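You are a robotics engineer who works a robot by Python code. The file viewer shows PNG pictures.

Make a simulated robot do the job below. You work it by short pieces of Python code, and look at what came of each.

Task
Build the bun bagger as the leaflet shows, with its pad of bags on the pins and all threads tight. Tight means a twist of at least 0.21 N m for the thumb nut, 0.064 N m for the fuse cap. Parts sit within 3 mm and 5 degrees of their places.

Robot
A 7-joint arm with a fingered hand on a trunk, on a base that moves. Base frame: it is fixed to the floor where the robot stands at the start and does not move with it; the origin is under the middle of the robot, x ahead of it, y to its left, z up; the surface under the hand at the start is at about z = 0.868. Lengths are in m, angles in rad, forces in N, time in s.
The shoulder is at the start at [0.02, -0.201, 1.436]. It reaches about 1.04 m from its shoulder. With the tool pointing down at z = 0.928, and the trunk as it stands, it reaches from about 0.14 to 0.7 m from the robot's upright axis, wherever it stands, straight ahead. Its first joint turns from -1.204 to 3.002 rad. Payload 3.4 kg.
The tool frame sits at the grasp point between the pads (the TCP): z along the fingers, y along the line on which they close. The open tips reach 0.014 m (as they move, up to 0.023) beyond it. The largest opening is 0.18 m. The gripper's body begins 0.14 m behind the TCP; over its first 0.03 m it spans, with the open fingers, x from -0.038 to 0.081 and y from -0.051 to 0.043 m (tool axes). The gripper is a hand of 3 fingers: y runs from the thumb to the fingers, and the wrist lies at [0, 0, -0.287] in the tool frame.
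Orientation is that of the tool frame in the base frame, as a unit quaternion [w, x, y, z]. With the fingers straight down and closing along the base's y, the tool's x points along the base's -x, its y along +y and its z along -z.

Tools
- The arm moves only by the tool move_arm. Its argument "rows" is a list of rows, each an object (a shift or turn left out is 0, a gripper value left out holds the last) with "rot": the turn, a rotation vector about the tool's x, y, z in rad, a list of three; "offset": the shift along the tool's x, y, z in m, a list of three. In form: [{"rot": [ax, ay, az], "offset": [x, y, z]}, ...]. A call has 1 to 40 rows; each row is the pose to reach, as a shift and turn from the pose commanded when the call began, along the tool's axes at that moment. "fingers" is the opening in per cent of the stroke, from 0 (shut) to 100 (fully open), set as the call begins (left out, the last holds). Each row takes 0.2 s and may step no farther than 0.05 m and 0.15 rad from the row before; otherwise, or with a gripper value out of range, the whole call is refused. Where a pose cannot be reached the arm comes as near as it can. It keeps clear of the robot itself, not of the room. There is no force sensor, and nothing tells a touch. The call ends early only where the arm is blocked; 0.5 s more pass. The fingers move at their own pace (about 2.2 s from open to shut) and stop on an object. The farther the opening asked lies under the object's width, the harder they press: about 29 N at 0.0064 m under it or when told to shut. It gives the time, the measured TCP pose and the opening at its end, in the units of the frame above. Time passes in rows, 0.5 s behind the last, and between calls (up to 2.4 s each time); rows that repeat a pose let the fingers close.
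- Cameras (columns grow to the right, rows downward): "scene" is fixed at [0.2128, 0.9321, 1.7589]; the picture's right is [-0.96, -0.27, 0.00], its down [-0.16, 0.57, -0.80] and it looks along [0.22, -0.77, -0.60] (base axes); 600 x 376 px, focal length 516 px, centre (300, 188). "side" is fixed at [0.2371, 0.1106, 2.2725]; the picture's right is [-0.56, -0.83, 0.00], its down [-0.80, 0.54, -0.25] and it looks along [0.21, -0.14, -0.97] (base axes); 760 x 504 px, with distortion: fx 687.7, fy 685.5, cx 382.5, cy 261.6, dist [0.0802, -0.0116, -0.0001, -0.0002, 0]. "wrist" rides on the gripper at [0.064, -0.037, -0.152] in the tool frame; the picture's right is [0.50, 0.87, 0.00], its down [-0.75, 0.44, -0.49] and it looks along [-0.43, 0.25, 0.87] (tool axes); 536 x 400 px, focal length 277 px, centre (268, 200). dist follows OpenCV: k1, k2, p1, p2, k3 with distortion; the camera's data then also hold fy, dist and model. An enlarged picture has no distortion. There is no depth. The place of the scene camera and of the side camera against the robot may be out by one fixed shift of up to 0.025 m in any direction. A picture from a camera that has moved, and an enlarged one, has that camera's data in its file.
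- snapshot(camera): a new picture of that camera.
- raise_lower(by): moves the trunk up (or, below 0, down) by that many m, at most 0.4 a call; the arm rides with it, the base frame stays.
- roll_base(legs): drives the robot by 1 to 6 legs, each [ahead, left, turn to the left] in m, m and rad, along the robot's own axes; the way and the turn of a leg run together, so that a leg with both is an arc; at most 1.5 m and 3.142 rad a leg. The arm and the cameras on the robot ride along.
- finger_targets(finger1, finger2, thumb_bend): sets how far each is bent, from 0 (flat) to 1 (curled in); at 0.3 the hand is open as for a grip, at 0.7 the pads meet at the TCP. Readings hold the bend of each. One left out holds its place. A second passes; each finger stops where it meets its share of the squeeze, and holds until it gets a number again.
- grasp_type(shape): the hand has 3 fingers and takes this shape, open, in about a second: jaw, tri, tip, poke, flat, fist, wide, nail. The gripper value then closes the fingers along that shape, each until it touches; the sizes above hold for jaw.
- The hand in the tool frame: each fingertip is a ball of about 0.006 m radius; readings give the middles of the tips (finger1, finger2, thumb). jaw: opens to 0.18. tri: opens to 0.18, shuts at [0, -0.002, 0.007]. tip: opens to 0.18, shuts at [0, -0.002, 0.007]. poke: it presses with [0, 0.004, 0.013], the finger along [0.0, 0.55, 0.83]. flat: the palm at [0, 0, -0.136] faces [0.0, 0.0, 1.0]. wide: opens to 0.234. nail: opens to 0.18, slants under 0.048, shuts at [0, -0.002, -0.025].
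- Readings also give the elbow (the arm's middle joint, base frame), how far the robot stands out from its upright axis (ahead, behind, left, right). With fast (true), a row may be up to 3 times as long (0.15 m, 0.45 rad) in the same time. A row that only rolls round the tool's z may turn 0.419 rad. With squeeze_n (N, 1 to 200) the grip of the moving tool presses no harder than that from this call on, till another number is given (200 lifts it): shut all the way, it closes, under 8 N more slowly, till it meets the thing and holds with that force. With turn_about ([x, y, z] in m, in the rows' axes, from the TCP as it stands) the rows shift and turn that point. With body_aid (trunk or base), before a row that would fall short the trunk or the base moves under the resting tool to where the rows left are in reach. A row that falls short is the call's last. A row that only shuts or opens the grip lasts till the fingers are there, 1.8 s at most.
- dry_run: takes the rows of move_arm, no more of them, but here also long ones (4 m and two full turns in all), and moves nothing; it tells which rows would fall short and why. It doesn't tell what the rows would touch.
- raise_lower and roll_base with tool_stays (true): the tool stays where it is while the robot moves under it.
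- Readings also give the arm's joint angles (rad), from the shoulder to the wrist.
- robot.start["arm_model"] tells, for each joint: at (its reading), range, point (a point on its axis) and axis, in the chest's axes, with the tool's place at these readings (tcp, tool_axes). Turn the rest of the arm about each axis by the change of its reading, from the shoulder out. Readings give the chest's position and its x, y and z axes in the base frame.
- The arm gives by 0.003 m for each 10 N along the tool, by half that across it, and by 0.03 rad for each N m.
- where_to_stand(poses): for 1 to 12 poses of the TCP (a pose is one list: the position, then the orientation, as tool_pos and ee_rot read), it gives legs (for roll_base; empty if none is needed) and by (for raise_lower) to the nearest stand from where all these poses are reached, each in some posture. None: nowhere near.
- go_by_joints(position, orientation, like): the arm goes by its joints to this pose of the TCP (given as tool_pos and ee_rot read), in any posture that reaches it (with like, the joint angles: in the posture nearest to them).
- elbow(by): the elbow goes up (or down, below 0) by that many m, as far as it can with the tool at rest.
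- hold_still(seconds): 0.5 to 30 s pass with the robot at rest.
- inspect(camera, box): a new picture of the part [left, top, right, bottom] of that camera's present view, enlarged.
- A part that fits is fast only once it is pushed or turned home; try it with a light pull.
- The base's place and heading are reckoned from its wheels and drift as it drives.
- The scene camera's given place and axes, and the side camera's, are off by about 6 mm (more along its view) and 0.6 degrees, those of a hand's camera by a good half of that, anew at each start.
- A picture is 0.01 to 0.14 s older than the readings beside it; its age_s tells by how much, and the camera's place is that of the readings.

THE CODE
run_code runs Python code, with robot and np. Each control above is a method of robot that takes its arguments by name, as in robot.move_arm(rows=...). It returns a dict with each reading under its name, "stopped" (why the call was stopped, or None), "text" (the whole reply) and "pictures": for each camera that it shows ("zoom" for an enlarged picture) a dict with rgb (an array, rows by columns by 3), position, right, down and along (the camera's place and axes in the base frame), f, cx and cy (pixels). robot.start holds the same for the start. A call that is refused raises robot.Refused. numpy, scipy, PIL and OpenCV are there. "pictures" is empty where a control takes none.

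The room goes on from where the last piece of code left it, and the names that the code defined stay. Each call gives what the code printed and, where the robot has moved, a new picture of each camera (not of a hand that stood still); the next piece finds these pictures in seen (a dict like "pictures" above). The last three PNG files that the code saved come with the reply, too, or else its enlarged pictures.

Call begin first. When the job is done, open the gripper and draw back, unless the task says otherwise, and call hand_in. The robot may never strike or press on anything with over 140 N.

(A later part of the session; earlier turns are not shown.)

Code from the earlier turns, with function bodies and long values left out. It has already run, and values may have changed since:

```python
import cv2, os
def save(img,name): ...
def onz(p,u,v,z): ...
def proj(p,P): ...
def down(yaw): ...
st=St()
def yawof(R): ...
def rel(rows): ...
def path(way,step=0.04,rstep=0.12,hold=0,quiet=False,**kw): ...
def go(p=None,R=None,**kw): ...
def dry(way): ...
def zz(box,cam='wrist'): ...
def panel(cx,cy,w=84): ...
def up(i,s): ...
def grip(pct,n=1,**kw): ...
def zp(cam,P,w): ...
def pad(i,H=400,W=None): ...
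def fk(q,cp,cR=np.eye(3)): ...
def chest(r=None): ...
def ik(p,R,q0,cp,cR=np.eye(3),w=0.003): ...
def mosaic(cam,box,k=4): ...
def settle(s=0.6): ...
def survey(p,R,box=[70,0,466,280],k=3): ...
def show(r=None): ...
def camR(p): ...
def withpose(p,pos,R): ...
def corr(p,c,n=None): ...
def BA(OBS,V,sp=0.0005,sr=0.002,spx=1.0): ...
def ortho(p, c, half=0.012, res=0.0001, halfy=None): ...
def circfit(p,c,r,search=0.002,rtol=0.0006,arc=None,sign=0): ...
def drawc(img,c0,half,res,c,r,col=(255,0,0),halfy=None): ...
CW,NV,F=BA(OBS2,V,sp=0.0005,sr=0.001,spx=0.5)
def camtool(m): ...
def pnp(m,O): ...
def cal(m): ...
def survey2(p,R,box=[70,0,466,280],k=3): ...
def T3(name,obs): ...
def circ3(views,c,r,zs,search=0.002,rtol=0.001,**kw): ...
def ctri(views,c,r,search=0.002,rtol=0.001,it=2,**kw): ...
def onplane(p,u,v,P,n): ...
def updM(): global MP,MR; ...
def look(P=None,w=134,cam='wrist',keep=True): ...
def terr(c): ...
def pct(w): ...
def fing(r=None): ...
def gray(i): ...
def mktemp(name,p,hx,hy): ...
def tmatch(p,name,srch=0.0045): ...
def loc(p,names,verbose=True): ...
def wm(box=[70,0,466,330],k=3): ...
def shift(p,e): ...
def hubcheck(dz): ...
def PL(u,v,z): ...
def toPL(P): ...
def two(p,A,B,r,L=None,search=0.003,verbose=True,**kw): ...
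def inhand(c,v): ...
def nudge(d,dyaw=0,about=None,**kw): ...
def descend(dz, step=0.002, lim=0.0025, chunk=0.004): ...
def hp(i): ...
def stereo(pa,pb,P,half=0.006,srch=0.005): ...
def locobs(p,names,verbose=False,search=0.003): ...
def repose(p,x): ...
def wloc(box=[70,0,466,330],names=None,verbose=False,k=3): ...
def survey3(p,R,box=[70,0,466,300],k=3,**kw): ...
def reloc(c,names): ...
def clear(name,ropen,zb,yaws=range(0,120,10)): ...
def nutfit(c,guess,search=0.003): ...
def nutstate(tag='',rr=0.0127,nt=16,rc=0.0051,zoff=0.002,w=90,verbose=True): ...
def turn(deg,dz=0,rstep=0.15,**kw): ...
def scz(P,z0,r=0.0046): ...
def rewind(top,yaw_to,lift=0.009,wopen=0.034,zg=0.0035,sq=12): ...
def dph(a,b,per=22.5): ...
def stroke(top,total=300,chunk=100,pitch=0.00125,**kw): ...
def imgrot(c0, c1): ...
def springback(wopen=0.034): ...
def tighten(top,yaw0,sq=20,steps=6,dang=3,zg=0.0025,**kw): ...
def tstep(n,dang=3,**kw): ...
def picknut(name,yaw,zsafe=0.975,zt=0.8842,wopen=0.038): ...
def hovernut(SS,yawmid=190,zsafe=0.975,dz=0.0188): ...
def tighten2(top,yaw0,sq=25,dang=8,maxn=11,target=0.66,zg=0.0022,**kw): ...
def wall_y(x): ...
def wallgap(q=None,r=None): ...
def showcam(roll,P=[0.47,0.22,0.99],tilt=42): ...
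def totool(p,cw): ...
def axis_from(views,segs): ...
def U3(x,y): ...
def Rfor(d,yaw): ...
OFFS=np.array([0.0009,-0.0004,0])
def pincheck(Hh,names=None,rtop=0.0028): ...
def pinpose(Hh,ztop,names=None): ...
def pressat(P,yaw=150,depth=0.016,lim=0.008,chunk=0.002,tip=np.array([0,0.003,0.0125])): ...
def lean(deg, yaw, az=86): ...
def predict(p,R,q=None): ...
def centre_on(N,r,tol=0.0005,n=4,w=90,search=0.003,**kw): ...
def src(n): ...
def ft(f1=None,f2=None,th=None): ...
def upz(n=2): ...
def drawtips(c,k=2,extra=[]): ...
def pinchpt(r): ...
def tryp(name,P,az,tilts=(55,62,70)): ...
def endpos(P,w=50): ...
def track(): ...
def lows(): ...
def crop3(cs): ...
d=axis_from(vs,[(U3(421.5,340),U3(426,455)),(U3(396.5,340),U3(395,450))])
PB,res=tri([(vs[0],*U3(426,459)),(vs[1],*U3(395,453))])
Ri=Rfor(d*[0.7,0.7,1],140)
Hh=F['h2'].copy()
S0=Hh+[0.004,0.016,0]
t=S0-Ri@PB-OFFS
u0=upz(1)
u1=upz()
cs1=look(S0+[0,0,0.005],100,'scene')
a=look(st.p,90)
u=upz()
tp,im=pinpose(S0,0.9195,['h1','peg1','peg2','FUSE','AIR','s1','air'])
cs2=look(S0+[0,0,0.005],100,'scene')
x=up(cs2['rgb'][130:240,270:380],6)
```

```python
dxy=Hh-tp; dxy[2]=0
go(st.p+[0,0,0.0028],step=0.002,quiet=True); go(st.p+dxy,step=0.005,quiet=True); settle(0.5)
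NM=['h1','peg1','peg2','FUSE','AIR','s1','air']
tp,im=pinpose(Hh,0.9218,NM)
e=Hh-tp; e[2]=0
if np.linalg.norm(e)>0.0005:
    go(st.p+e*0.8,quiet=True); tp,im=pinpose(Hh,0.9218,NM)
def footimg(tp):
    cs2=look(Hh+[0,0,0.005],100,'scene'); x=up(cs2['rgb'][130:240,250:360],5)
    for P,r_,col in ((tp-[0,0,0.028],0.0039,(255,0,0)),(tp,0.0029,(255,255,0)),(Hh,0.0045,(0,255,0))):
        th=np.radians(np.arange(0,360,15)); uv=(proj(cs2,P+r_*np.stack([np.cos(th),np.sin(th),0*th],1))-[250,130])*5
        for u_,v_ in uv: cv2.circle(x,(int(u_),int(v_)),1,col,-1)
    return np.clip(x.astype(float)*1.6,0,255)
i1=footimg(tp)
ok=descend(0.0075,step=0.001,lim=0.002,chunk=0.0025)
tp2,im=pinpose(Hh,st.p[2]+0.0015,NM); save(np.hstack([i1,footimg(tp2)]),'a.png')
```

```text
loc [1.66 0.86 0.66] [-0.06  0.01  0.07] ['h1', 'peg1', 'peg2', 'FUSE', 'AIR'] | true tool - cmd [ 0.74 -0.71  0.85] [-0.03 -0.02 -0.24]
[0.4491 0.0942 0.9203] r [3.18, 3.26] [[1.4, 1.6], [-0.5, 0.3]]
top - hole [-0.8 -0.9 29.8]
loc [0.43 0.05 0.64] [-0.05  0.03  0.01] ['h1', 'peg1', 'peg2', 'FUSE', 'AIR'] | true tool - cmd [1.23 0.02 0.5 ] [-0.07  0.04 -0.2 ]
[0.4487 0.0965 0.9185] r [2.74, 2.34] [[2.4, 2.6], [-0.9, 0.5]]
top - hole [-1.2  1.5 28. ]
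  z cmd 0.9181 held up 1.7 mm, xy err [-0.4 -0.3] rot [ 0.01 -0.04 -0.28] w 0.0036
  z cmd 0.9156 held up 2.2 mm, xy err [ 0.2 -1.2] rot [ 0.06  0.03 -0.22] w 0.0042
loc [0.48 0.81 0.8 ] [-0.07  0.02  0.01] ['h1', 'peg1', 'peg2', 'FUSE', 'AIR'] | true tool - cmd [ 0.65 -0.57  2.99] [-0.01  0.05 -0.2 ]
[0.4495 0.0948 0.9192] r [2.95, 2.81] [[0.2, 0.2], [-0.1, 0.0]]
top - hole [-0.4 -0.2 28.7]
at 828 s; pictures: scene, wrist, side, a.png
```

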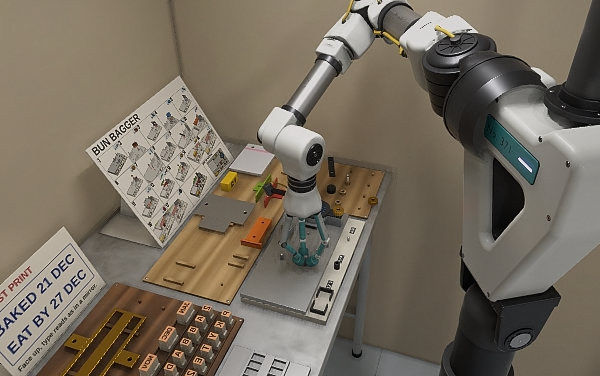

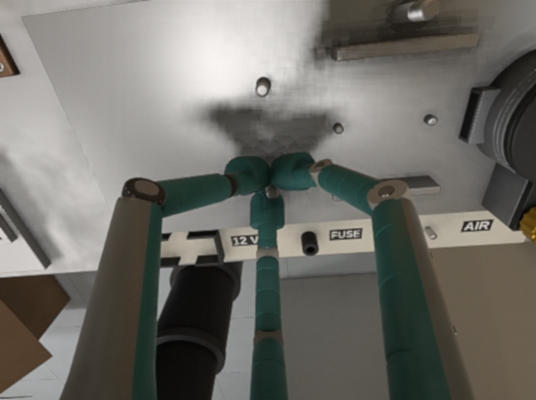

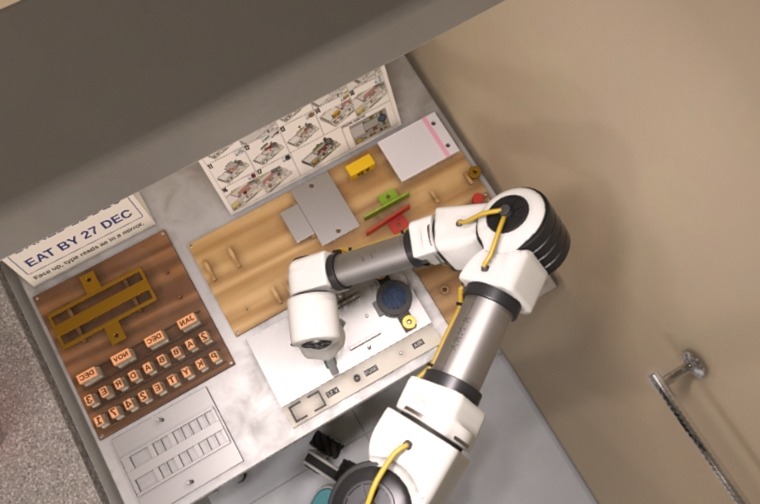

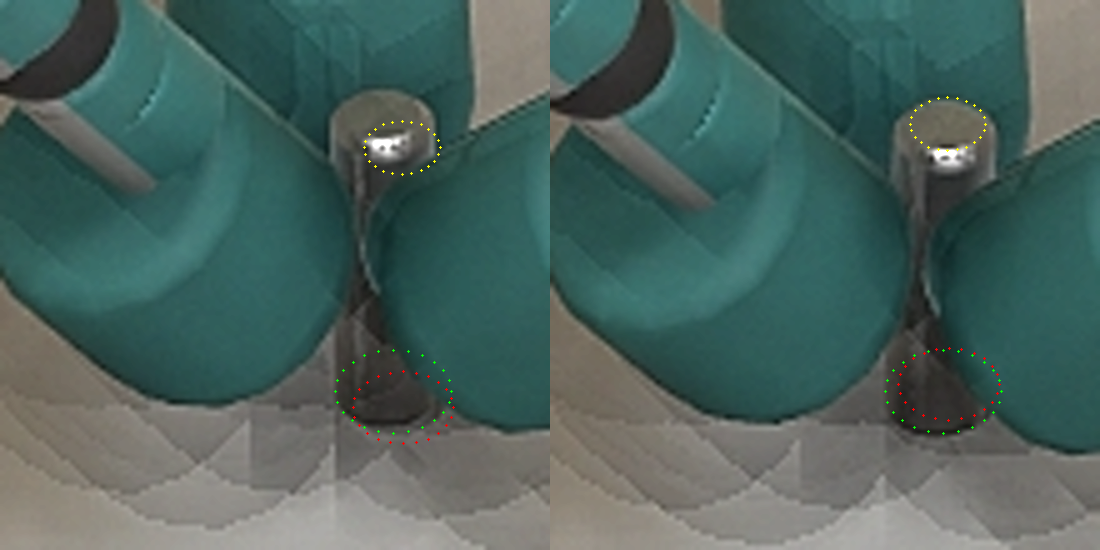

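```python
def foot2():
    cs2=look(Hh,100,'scene'); u,v=proj(cs2,Hh)[0].astype(int); g=cs2['rgb'][v-25:v+20,u-25:u+25].astype(float); x=up(np.clip((g-20)*3,0,255).astype(np.uint8),10)
    th=np.radians(np.arange(0,360,20)); uv=(proj(cs2,Hh+0.0045*np.stack([np.cos(th),np.sin(th),0*th],1))-[u-25,v-25])*10
    for u_,v_ in uv: cv2.circle(x,(int(u_),int(v_)),1,(0,255,0),-1)
    return x
i0=foot2()
go(st.p+[0,0,0.0028],step=0.002,quiet=True); i1=foot2(); print(np.round(upz()*1000,1))
go(st.p+[-0.0006,-0.0009,0],quiet=True); i2=foot2()
ok=descend(0.005,step=0.001,lim=0.0022,chunk=0.0025); i3=foot2()
save(np.hstack([i0,i1,i2,i3]),'a.png')
```

```text
[ 0.2 -1.2 -0.1]
  z cmd 0.9159 held up 1.7 mm, xy err [ 0.5 -0.7] rot [-0.01 -0.06 -0.19] w 0.0029
  z cmd 0.9134 held up 3.8 mm, xy err [-0.  -0.2] rot [ 0.05 -0.1  -0.17] w 0.0036
at 830 s; pictures: scene, wrist, side, a.png
```

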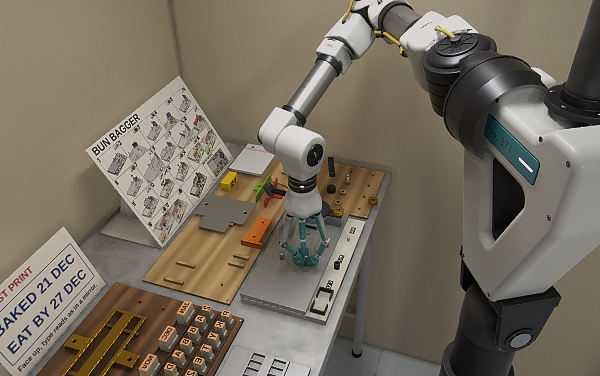

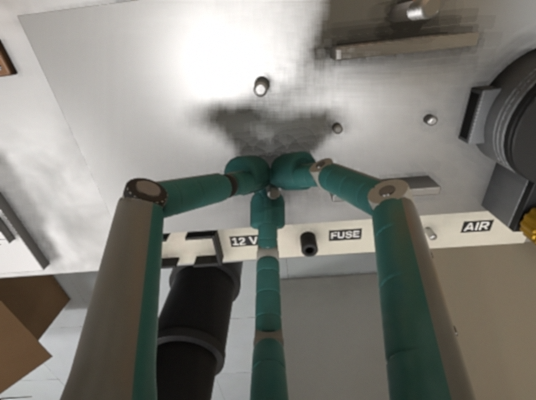

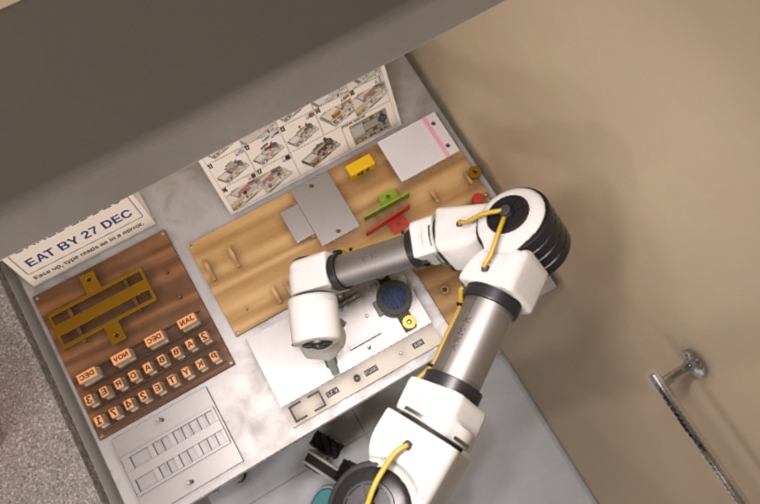

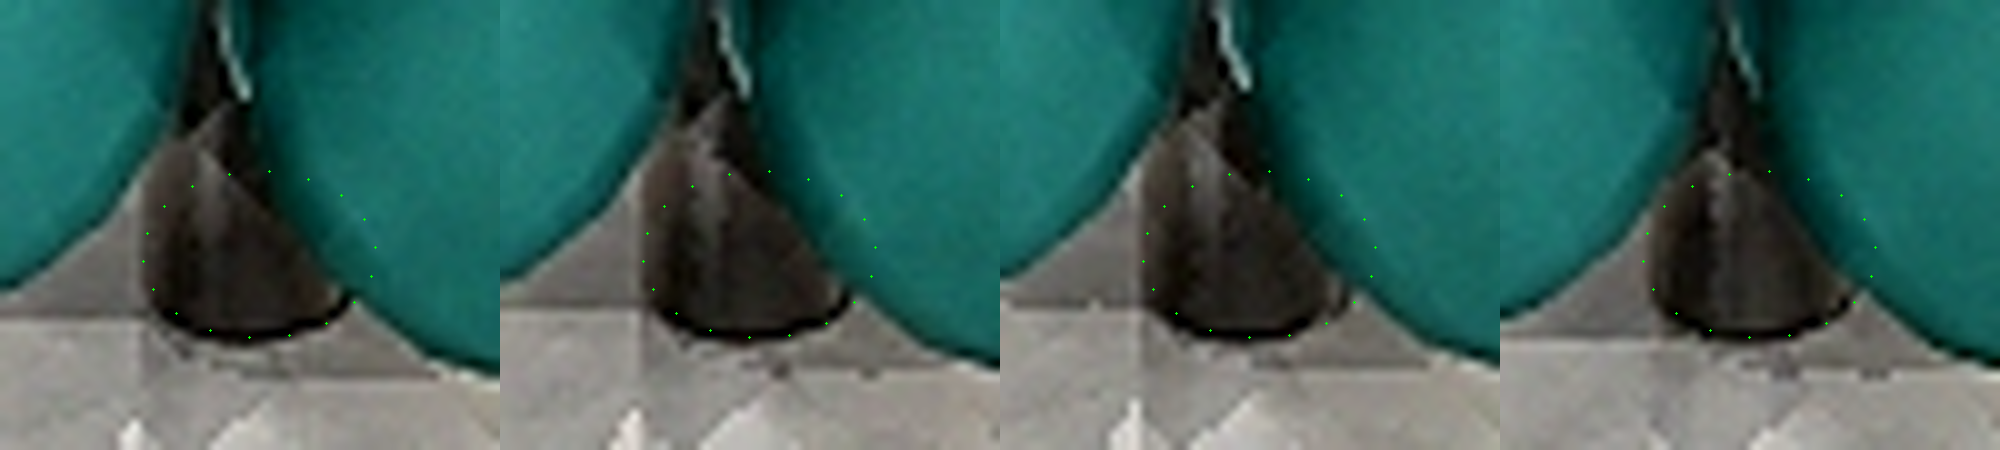

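```python
go(st.p+[0,0,0.0062],step=0.002,quiet=True); i0=foot2(); print(np.round(upz()*1000,1))
go(st.p+[-0.0002,-0.0011,0],quiet=True); i1=foot2()
go(st.p+[0,0,-0.002],step=0.001,quiet=True); i2=foot2(); print(np.round(upz()*1000,1))
ok=descend(0.005,step=0.001,lim=0.0022,chunk=0.0025); i3=foot2()
save(np.hstack([i0,i1,i2,i3]),'a.png'); tp2,im=pinpose(Hh,st.p[2]+0.003,NM); save(im,'b.png')
```

```text
[ 1.2 -1.4 -0.6]
[ 0.6 -1.7  0.4]
  z cmd 0.9151 held up -0.0 mm, xy err [-0.3 -1.3] rot [ 0.03 -0.04 -0.23] w 0.0023
  z cmd 0.9126 held up 0.6 mm, xy err [ 0.5 -0.2] rot [-0.05 -0.06 -0.29] w 0.0026
loc [ 0.38 -0.24  1.38] [-0.04  0.03  0.08] ['h1', 'peg2', 'FUSE', 'AIR'] | true tool - cmd [ 0.77 -0.6   2.04] [-0.08 -0.03 -0.22]
[0.4481 0.0931 0.9138] r [3.0, 2.76] [[-0.3, -0.4], [0.1, -0.1]]
top - hole [-1.8 -1.9 23.3]
at 834 s; pictures: scene, wrist, side, a.png, b.png
```

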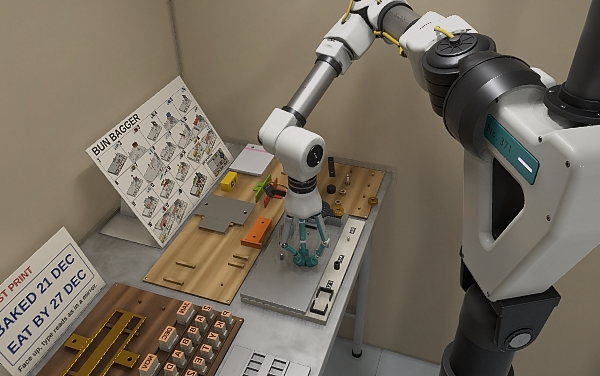

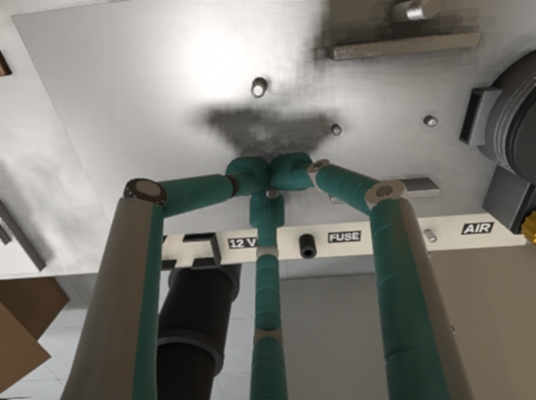

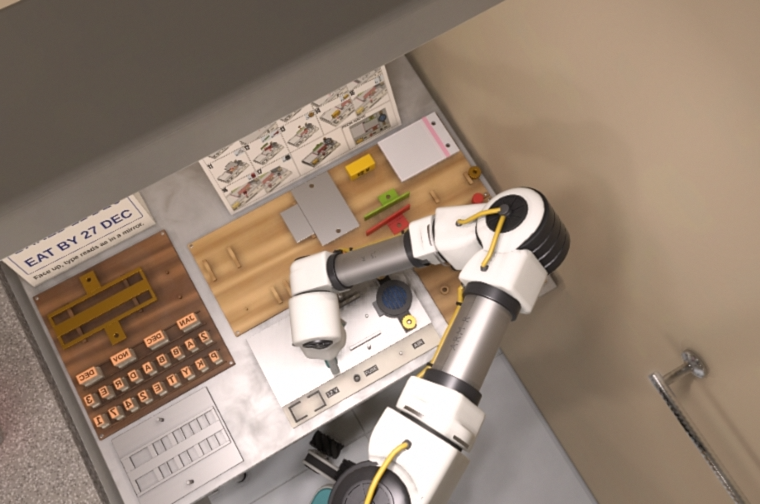

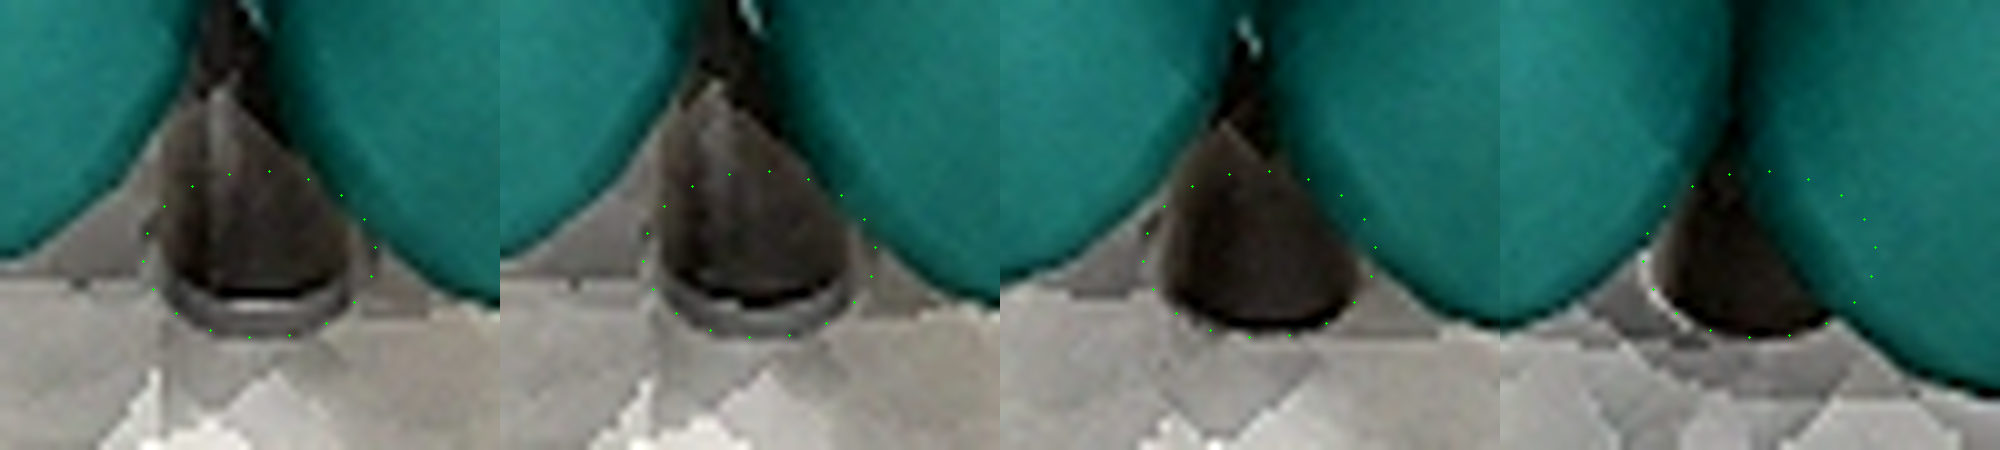

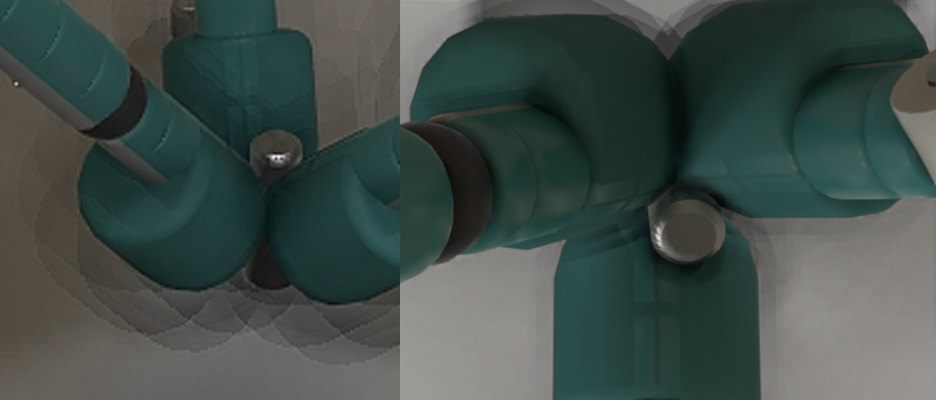

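```python
go(st.p+[0.0016,0.0016,0],step=0.001,quiet=True)
descend(0.003,step=0.001,lim=0.003,chunk=0.0015)
grip(pct(0.025),1); settle(0.5)
go(st.p+[0,0,0.02],down(150),step=0.008,quiet=True); settle(0.5)
tp2,im=pinpose(Hh,0.913,NM); save(im,'b.png')
```

```text
z cmd 0.9111 held up 1.9 mm, xy err [ 0.2 -2.1] rot [-0.    0.06 -0.15] w 0.0018
  z cmd 0.9096 held up 2.7 mm, xy err [ 0.6 -0.5] rot [-0.03 -0.11 -0.3 ] w 0.0005
loc [0.02 0.51 1.38] [0.   0.03 0.02] ['h1', 'peg1', 'peg2', 'FUSE'] | true tool - cmd [ 1.64 -0.69  0.71] [ 0.01 -0.08 -0.05]
[0.4511 0.0949 0.9134] r [2.96, 2.85] [[0.3, 0.4], [-0.1, 0.1]]
top - hole [ 1.2 -0.1 22.9]
at 840 s; pictures: scene, wrist, side, b.png
```

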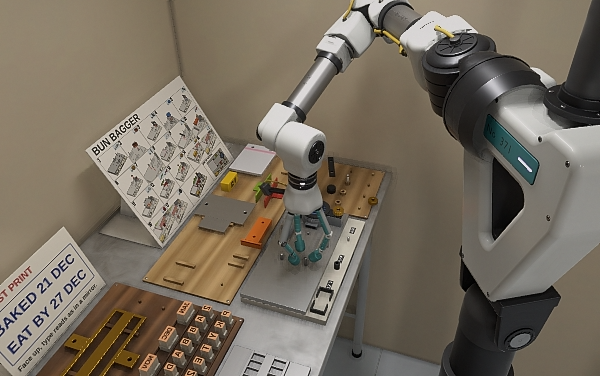

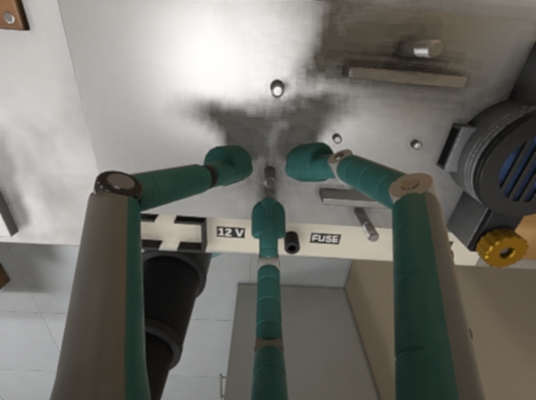

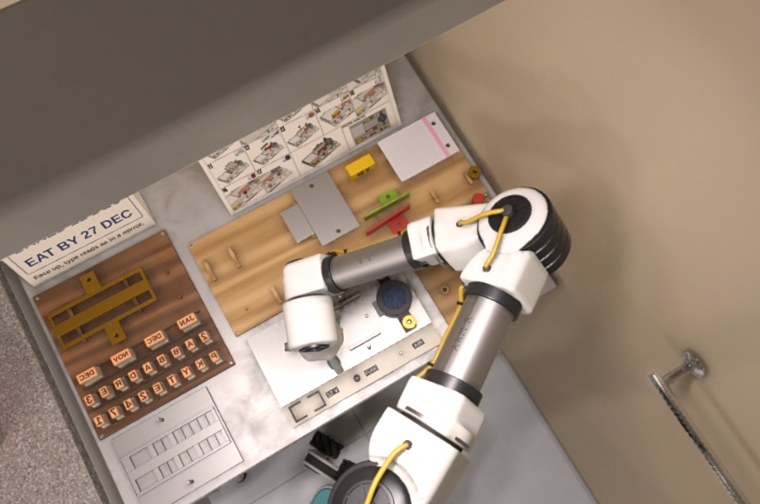

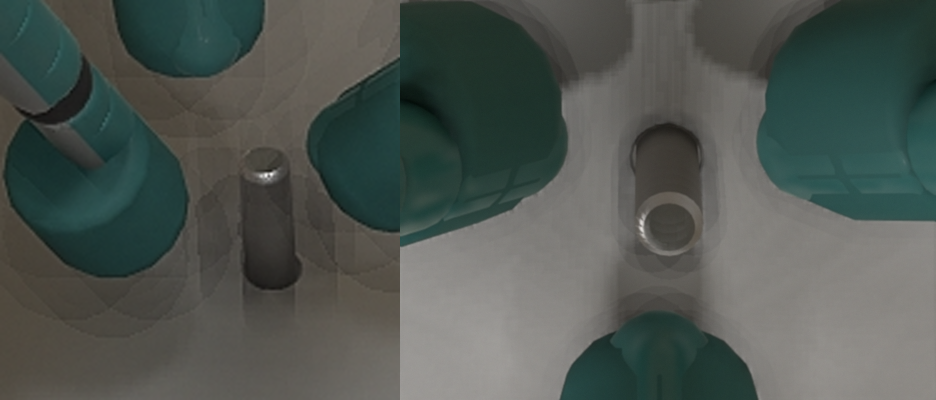

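```python
im=pressat(np.array([0.4505,0.0950,0.9134]),depth=0.016,lim=0.0065)
grip(pct(0.03),1); settle(0.5)
tp2,im2=pinpose(Hh,0.9085,NM); save(im2,'b.png')
H1=F['h1'].copy(); H1[2]=0.8905; tp1,im1=pinpose(H1,0.9085,NM); save(im1,'a.png')
```

```text
w 0.0 bend [0.7, 0.7, 0.72] tips [[0.0037, 0.0043, 0.0068], [-0.0031, 0.0045, 0.0073], [0.0003, -0.0011, 0.0054]]
  cmd 0.9259 up 3.0 tipz 0.9158 xy [ 0.6 -0.9] w 0.0 [[4.0, 4.0, 7.0], [-4.0, 4.0, 8.0], [-0.0, -2.0, 7.0]]
  cmd 0.9239 up 2.7 tipz 0.9136 xy [ 0.6 -0.4] w 0.0 [[4.0, 4.0, 7.0], [-5.0, 4.0, 8.0], [1.0, -4.0, 6.0]]
  cmd 0.9219 up 3.9 tipz 0.9130 xy [ 0.5 -1.5] w 0.0 [[4.0, 3.0, 6.0], [-4.0, 3.0, 8.0], [0.0, -3.0, 6.0]]
  cmd 0.9199 up 4.4 tipz 0.9114 xy [ 0.2 -0.1] w 0.0 [[4.0, 4.0, 6.0], [-4.0, 4.0, 8.0], [-1.0, -2.0, 6.0]]
  cmd 0.9179 up 5.1 tipz 0.9099 xy [0.9 0.2] w 0.0 [[4.0, 4.0, 7.0], [-4.0, 4.0, 8.0], [0.0, -0.0, 6.0]]
  cmd 0.9159 up 6.7 tipz 0.9101 xy [ 0.9 -0.1] w 0.0 [[4.0, 4.0, 7.0], [-4.0, 4.0, 7.0], [0.0, -1.0, 5.0]]
loc [ 0.79  0.87 -0.44] [0.01 0.01 0.02] ['h1', 'peg1', 'peg2', 'FUSE'] | true tool - cmd [ 1.05 -0.25  0.05] [ 0.03 -0.14 -0.01]
[0.4499 0.0952 0.9052] r [2.65, 2.29] [[-1.8, -2.8], [0.9, -0.5]]
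top - hole [ 0.   0.1 14.7]
loc [ 0.79  0.87 -0.45] [0.01 0.01 0.02] ['h1', 'peg1', 'peg2', 'FUSE'] | true tool - cmd [ 1.04 -0.25  0.04] [ 0.03 -0.14 -0.01]
[0.5088 0.0909 0.907 ] r [3.1, 2.91] [[-1.5, -3.7], [1.0, -0.2]]
top - hole [-0.7  0.5 16.5]
at 852 s; pictures: scene, wrist, side, b.png, a.png
```

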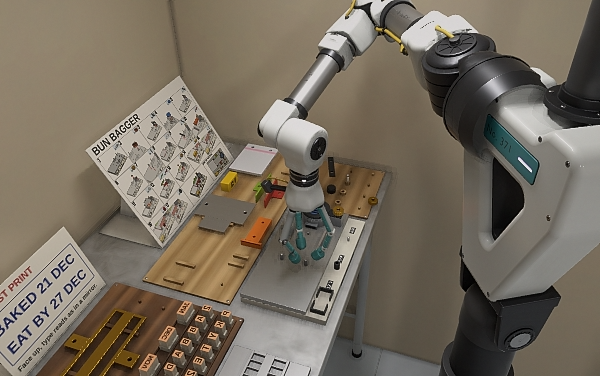

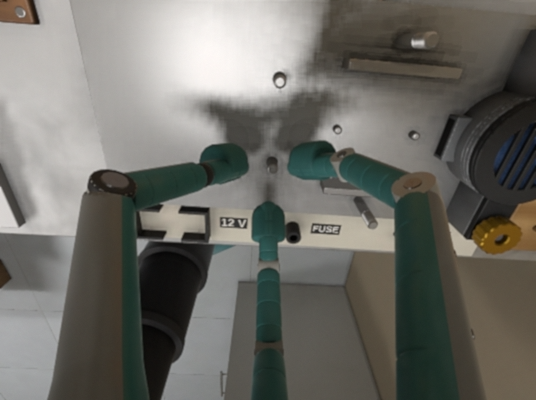

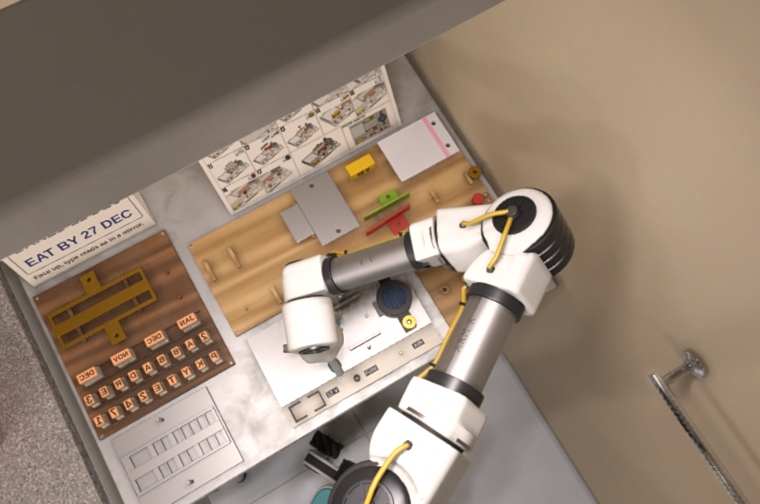

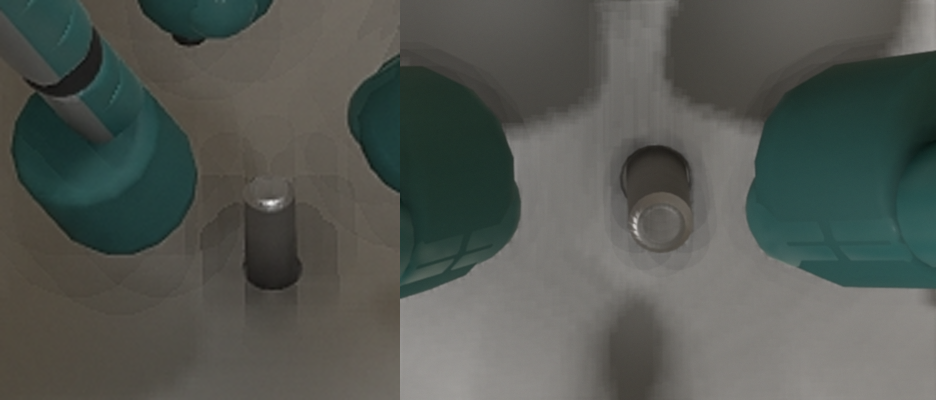

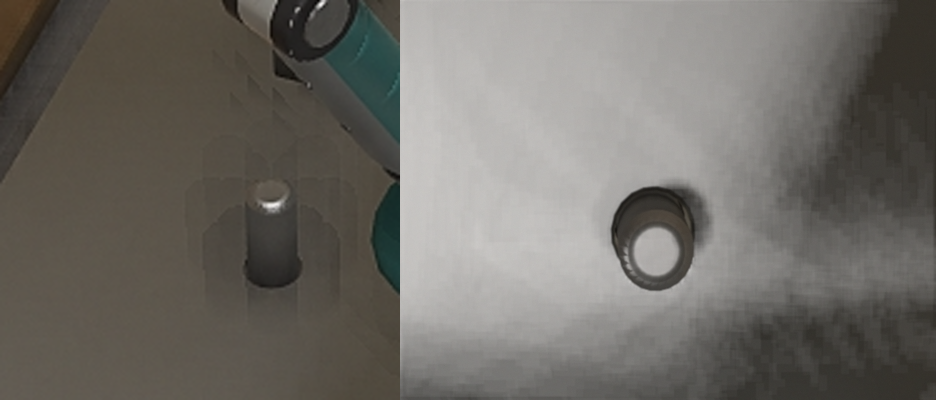

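```python
go([0.45,0.12,0.99],step=0.02,quiet=True,squeeze_n=20)
F['p1']=np.array([0.5095,0.0904,0.9085]); F['p2']=np.array([0.4499,0.0950,0.9085])
m=mosaic('scene',[80,70,240,250],6); 
# rectify leaflet
src_=np.float32([[84,151],[179,76],[234,158],[164,247]]); sc_=m['f']/516
def s2m(u,v): return [(u-300)*sc_+m['cx'],(v-188)*sc_+m['cy']]
S=np.float32([s2m(*p) for p in src_]); Hm=cv2.getPerspectiveTransform(S,np.float32([[0,0],[1700,0],[1700,1250],[0,1250]]))
LF=cv2.warpPerspective(m['rgb'],Hm,(1700,1250),flags=cv2.INTER_CUBIC); save(LF,'a.png')
Pc=np.array([0.718,-0.305,0.882])
cs=look(Pc,90,'scene'); sdz=look(Pc,130,'side'); save(up(cs['rgb'],2),'b.png'); save(ortho(sdz,Pc,0.09,0.0002),'c.png')
```

```text
at 853 s; pictures: scene, wrist, side, a.png, b.png, c.png
```

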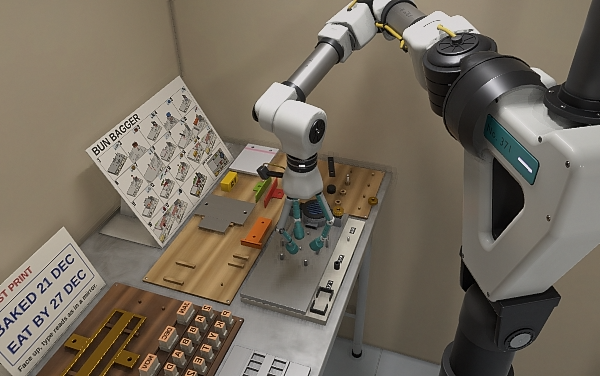

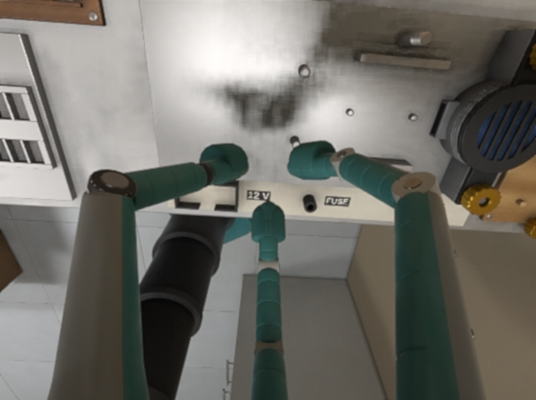

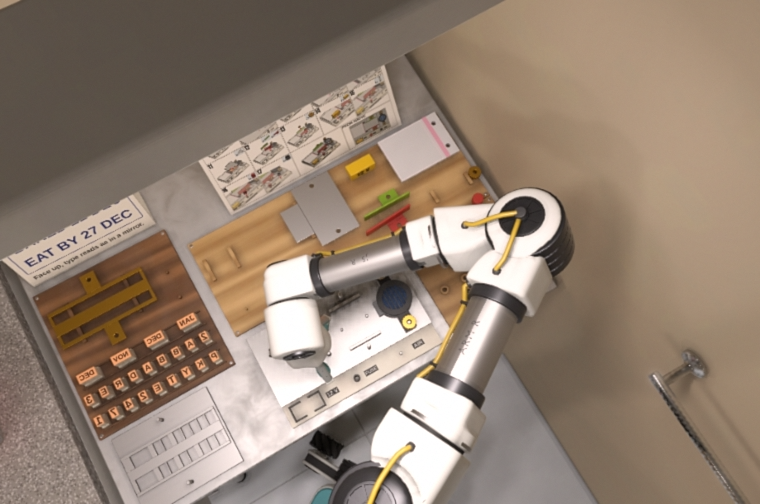

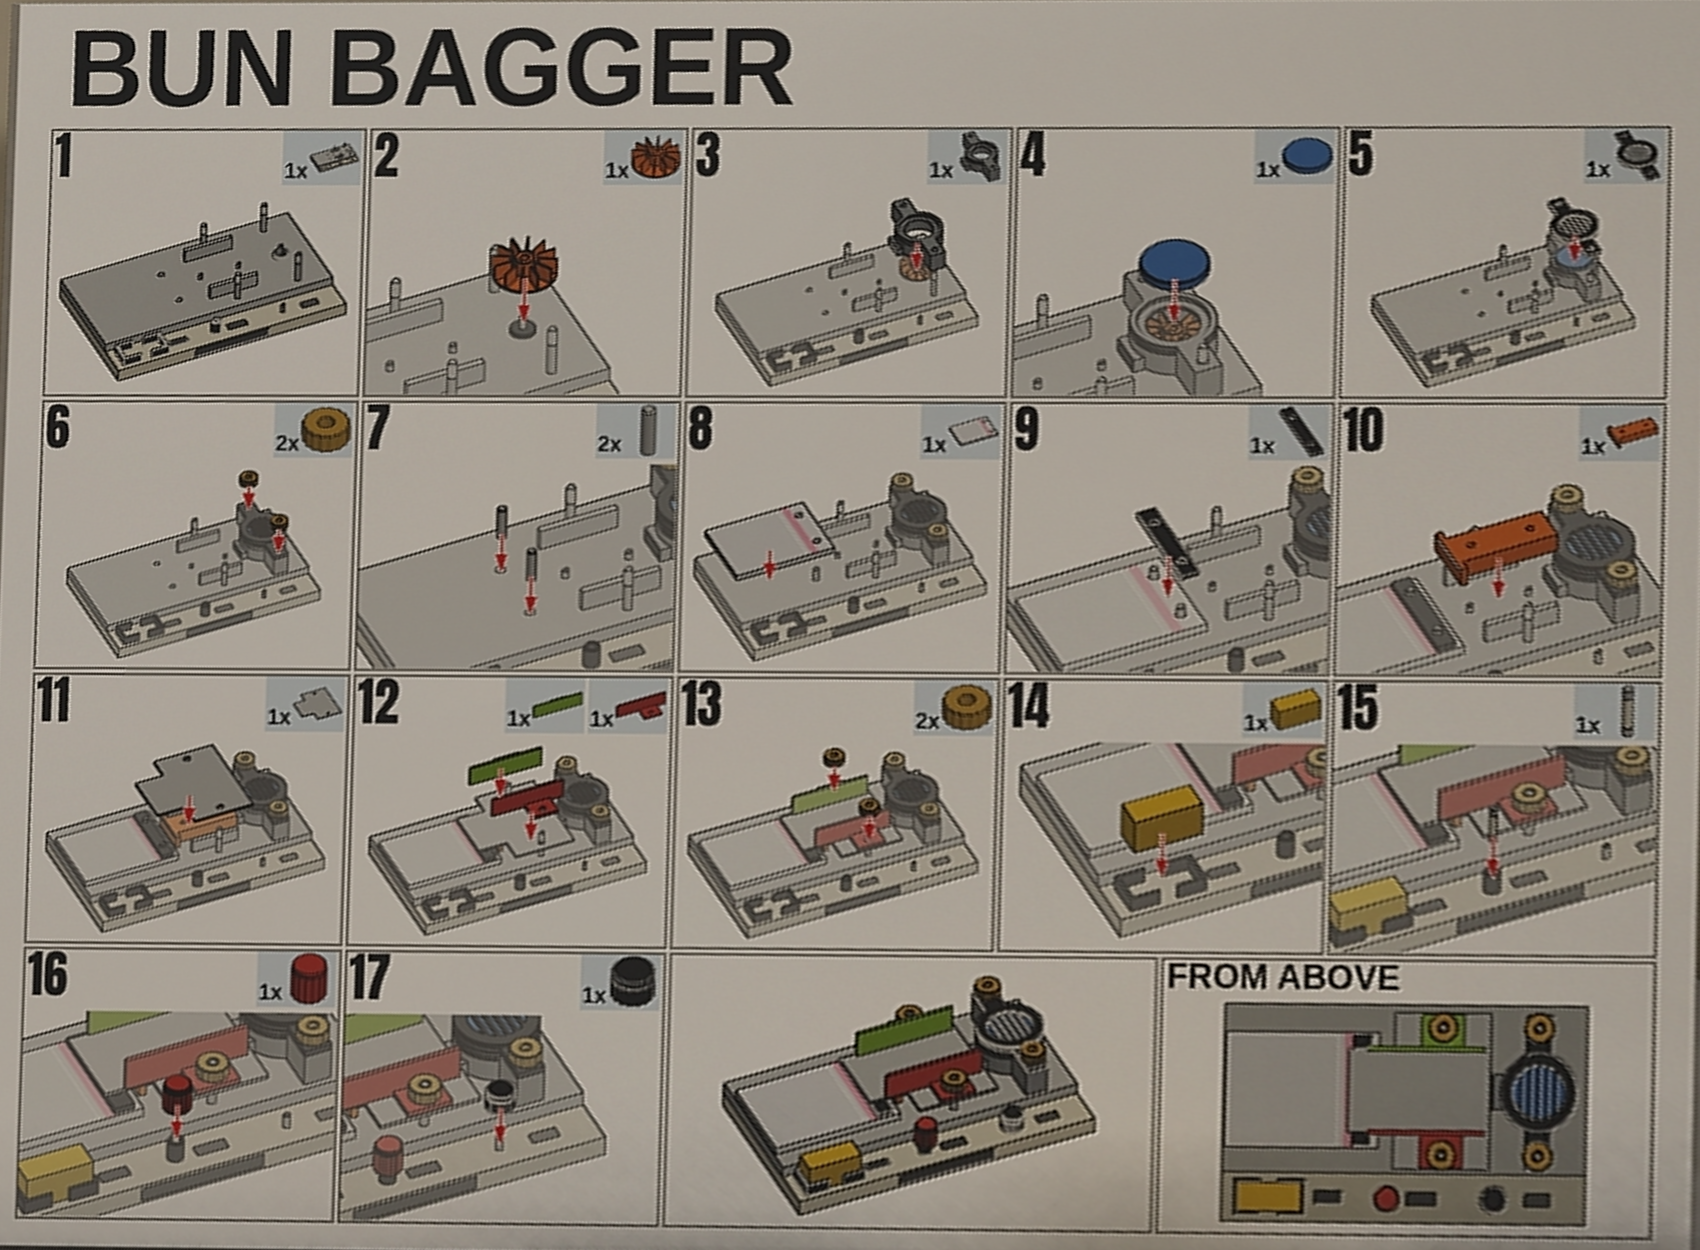

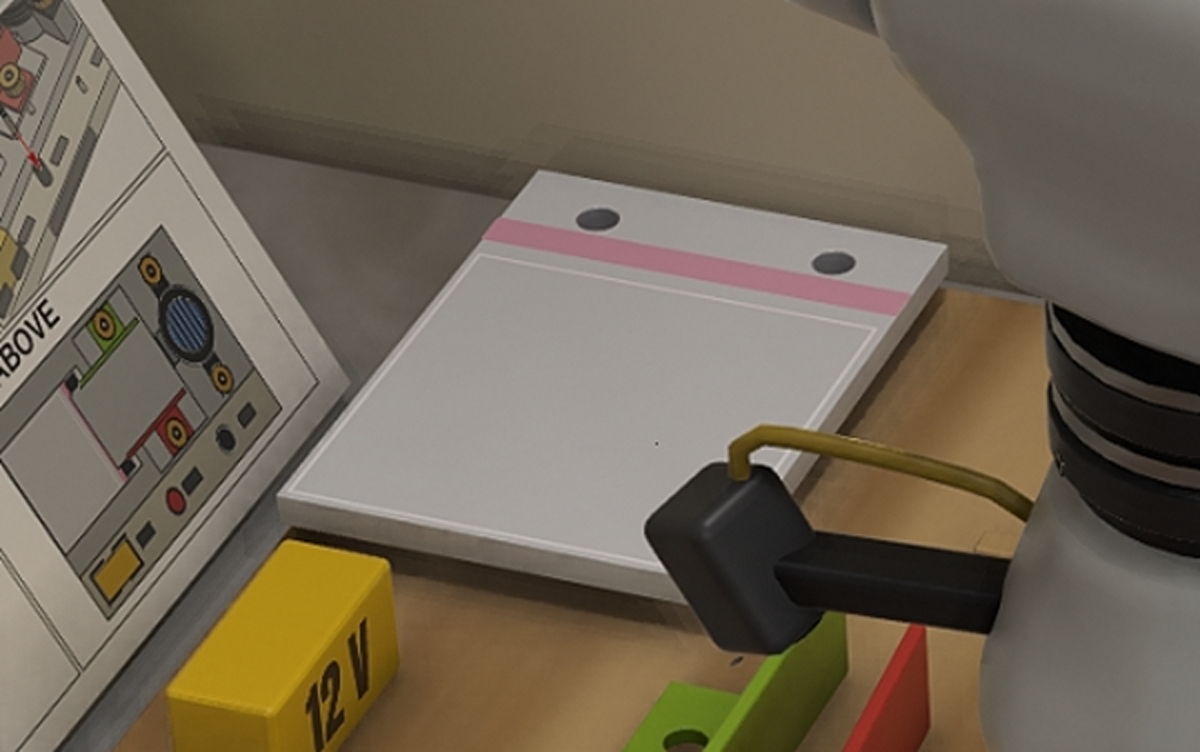

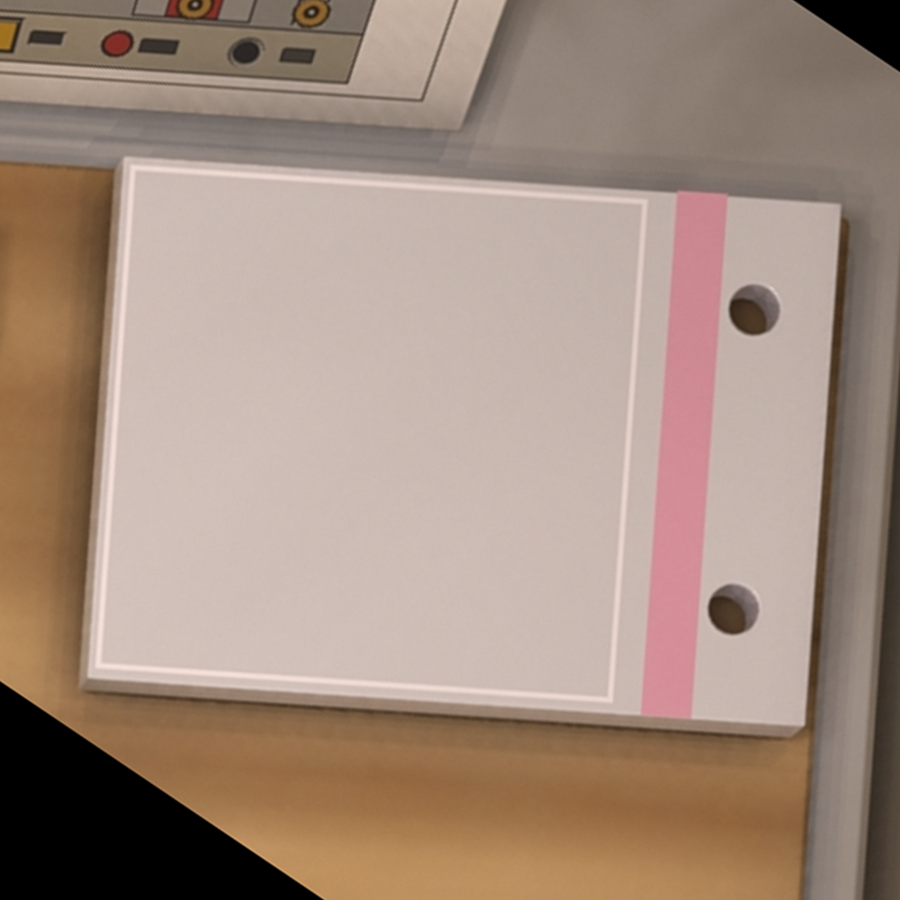

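```python
def bend(r): return 0.6-(r-0.029)/0.224
PC=np.array([0.7199,-0.308,0.878]); pyw=-3.8
Up=np.array([np.cos(np.radians(pyw)),np.sin(np.radians(pyw)),0]); Vp=np.array([-Up[1],Up[0],0])
rf=0.058; org=PC-Up*(0.052+0.006-rf/2)+Vp*0.006; print(org)
for ln in (0,3):
    R=lean(ln,90+pyw); predict(org+[0,0,0.007],R)
    dry([(np.array([0.62,-0.15,0.99]),down(100)),(org+[0,0,0.08],R),(org+[0,0,0.007],R)])
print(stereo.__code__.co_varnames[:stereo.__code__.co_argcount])
v=[sdz,cs]
for nm,P in (('padF',[0.746,-0.3658,0.882]),('padN',[0.6862,-0.3616,0.882])): ctri(v,P,0.005,0.002)
for u,w in ((278,497),(280,524),(947,246),(946,272)): print(u,w,np.round(onz(cs,u/2,w/2,0.882),4))
```

```text
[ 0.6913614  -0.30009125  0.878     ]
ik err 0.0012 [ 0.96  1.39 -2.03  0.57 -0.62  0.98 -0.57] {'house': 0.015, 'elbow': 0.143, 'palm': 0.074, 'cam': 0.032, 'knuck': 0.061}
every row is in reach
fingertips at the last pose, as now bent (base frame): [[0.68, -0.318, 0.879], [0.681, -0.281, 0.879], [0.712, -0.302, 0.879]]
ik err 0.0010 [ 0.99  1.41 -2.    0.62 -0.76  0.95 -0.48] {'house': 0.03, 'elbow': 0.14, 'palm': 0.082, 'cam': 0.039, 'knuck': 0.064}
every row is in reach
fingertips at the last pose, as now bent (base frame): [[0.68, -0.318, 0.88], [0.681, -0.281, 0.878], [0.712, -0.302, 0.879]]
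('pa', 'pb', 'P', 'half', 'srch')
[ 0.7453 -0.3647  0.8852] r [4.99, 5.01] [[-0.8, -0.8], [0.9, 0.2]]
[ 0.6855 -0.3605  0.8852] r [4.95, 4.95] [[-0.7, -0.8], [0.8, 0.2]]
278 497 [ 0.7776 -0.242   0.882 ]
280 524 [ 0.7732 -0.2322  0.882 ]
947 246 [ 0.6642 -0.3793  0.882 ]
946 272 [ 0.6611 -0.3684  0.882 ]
at 853 s; pictures: scene, wrist, side
```

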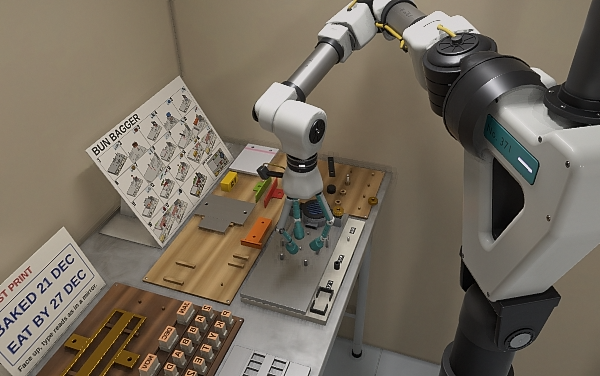

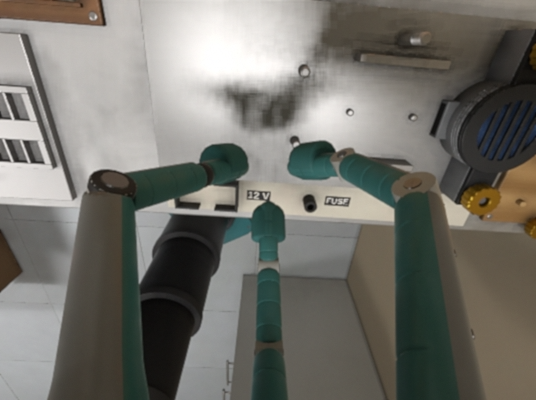

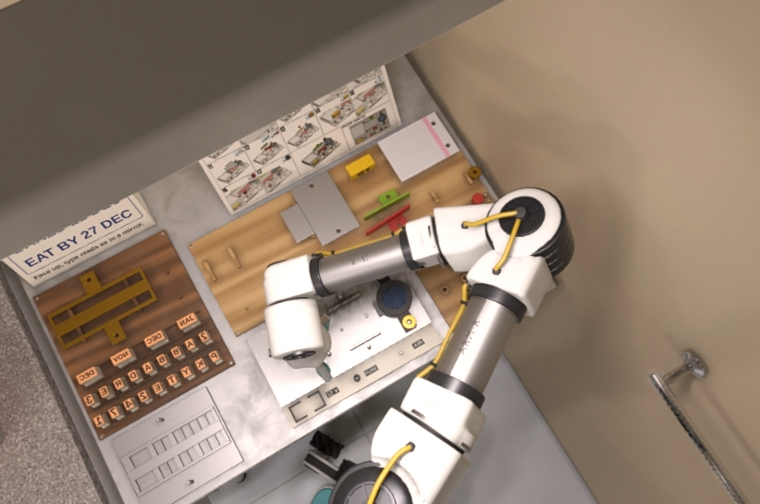

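```python
PC=np.array([0.7192,-0.307,0.8812]); rf=0.057
org=PC-Up*(0.052+0.006-rf/2)+Vp*0.012
R=lean(0.5,90+pyw)
go([0.55,-0.05,0.99],down(115),quiet=True,fingers=pct(0.11),squeeze_n=30)
go([org[0],-0.22,0.98],R,quiet=True)
ft(bend(0.068),bend(0.068),bend(0.096)); settle(0.5); fing()
go([org[0],org[1]+0.01,0.94],step=0.015,quiet=True); print(wallgap())
go([org[0],org[1],0.92],step=0.01); settle(0.8); print(wallgap())
c=wm([0,0,536,400])
a_,b_,mid,yw_=two(c,[0.7453,-0.3647,0.885],[0.6855,-0.3605,0.885],0.005,L=0.06)
print(np.round((c['tp']-st.p)*1000,1))
save(ortho(c,np.array([0.72,-0.307,0.885]),0.1,0.0002),'a.png')
```

```text
bend [0.42, 0.42, 0.3] [[60.2, 33.7, 6.4], [-59.3, 34.1, 6.8], [-0.5, -96.1, 7.6]] None
w 0.1283 bend [0.42, 0.42, 0.3] tips [[0.0602, 0.0337, 0.0064], [-0.0593, 0.0341, 0.0068], [-0.0005, -0.0961, 0.0076]]
{'house': 0.036, 'elbow': 0.105, 'palm': 0.093, 'cam': 0.051, 'knuck': 0.062}
t 863.2 p [ 0.69   -0.2917  0.9215] yaw 86.2 z [-0.005 -0.01  -1.   ] w 0.1283 err [-0.6  1.4  1.5] rerr [-0.06  0.23 -0.01] q [ 1.04  1.53 -1.83  0.76 -0.97  1.04 -0.4 ] elb [ 0.38 -0.18  1.38] 
{'house': 0.025, 'elbow': 0.113, 'palm': 0.083, 'cam': 0.04, 'knuck': 0.052}
holes [ 0.7463 -0.3647  0.8821] [ 0.6864 -0.3606  0.8821] r 4.50 4.95 s 2.65 2.59 len 0.0591 yaw -3.94 mid [ 0.7163 -0.3626  0.8821]
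[1.1 0.8 1.9]
at 864 s; pictures: scene, wrist, side, a.png
```

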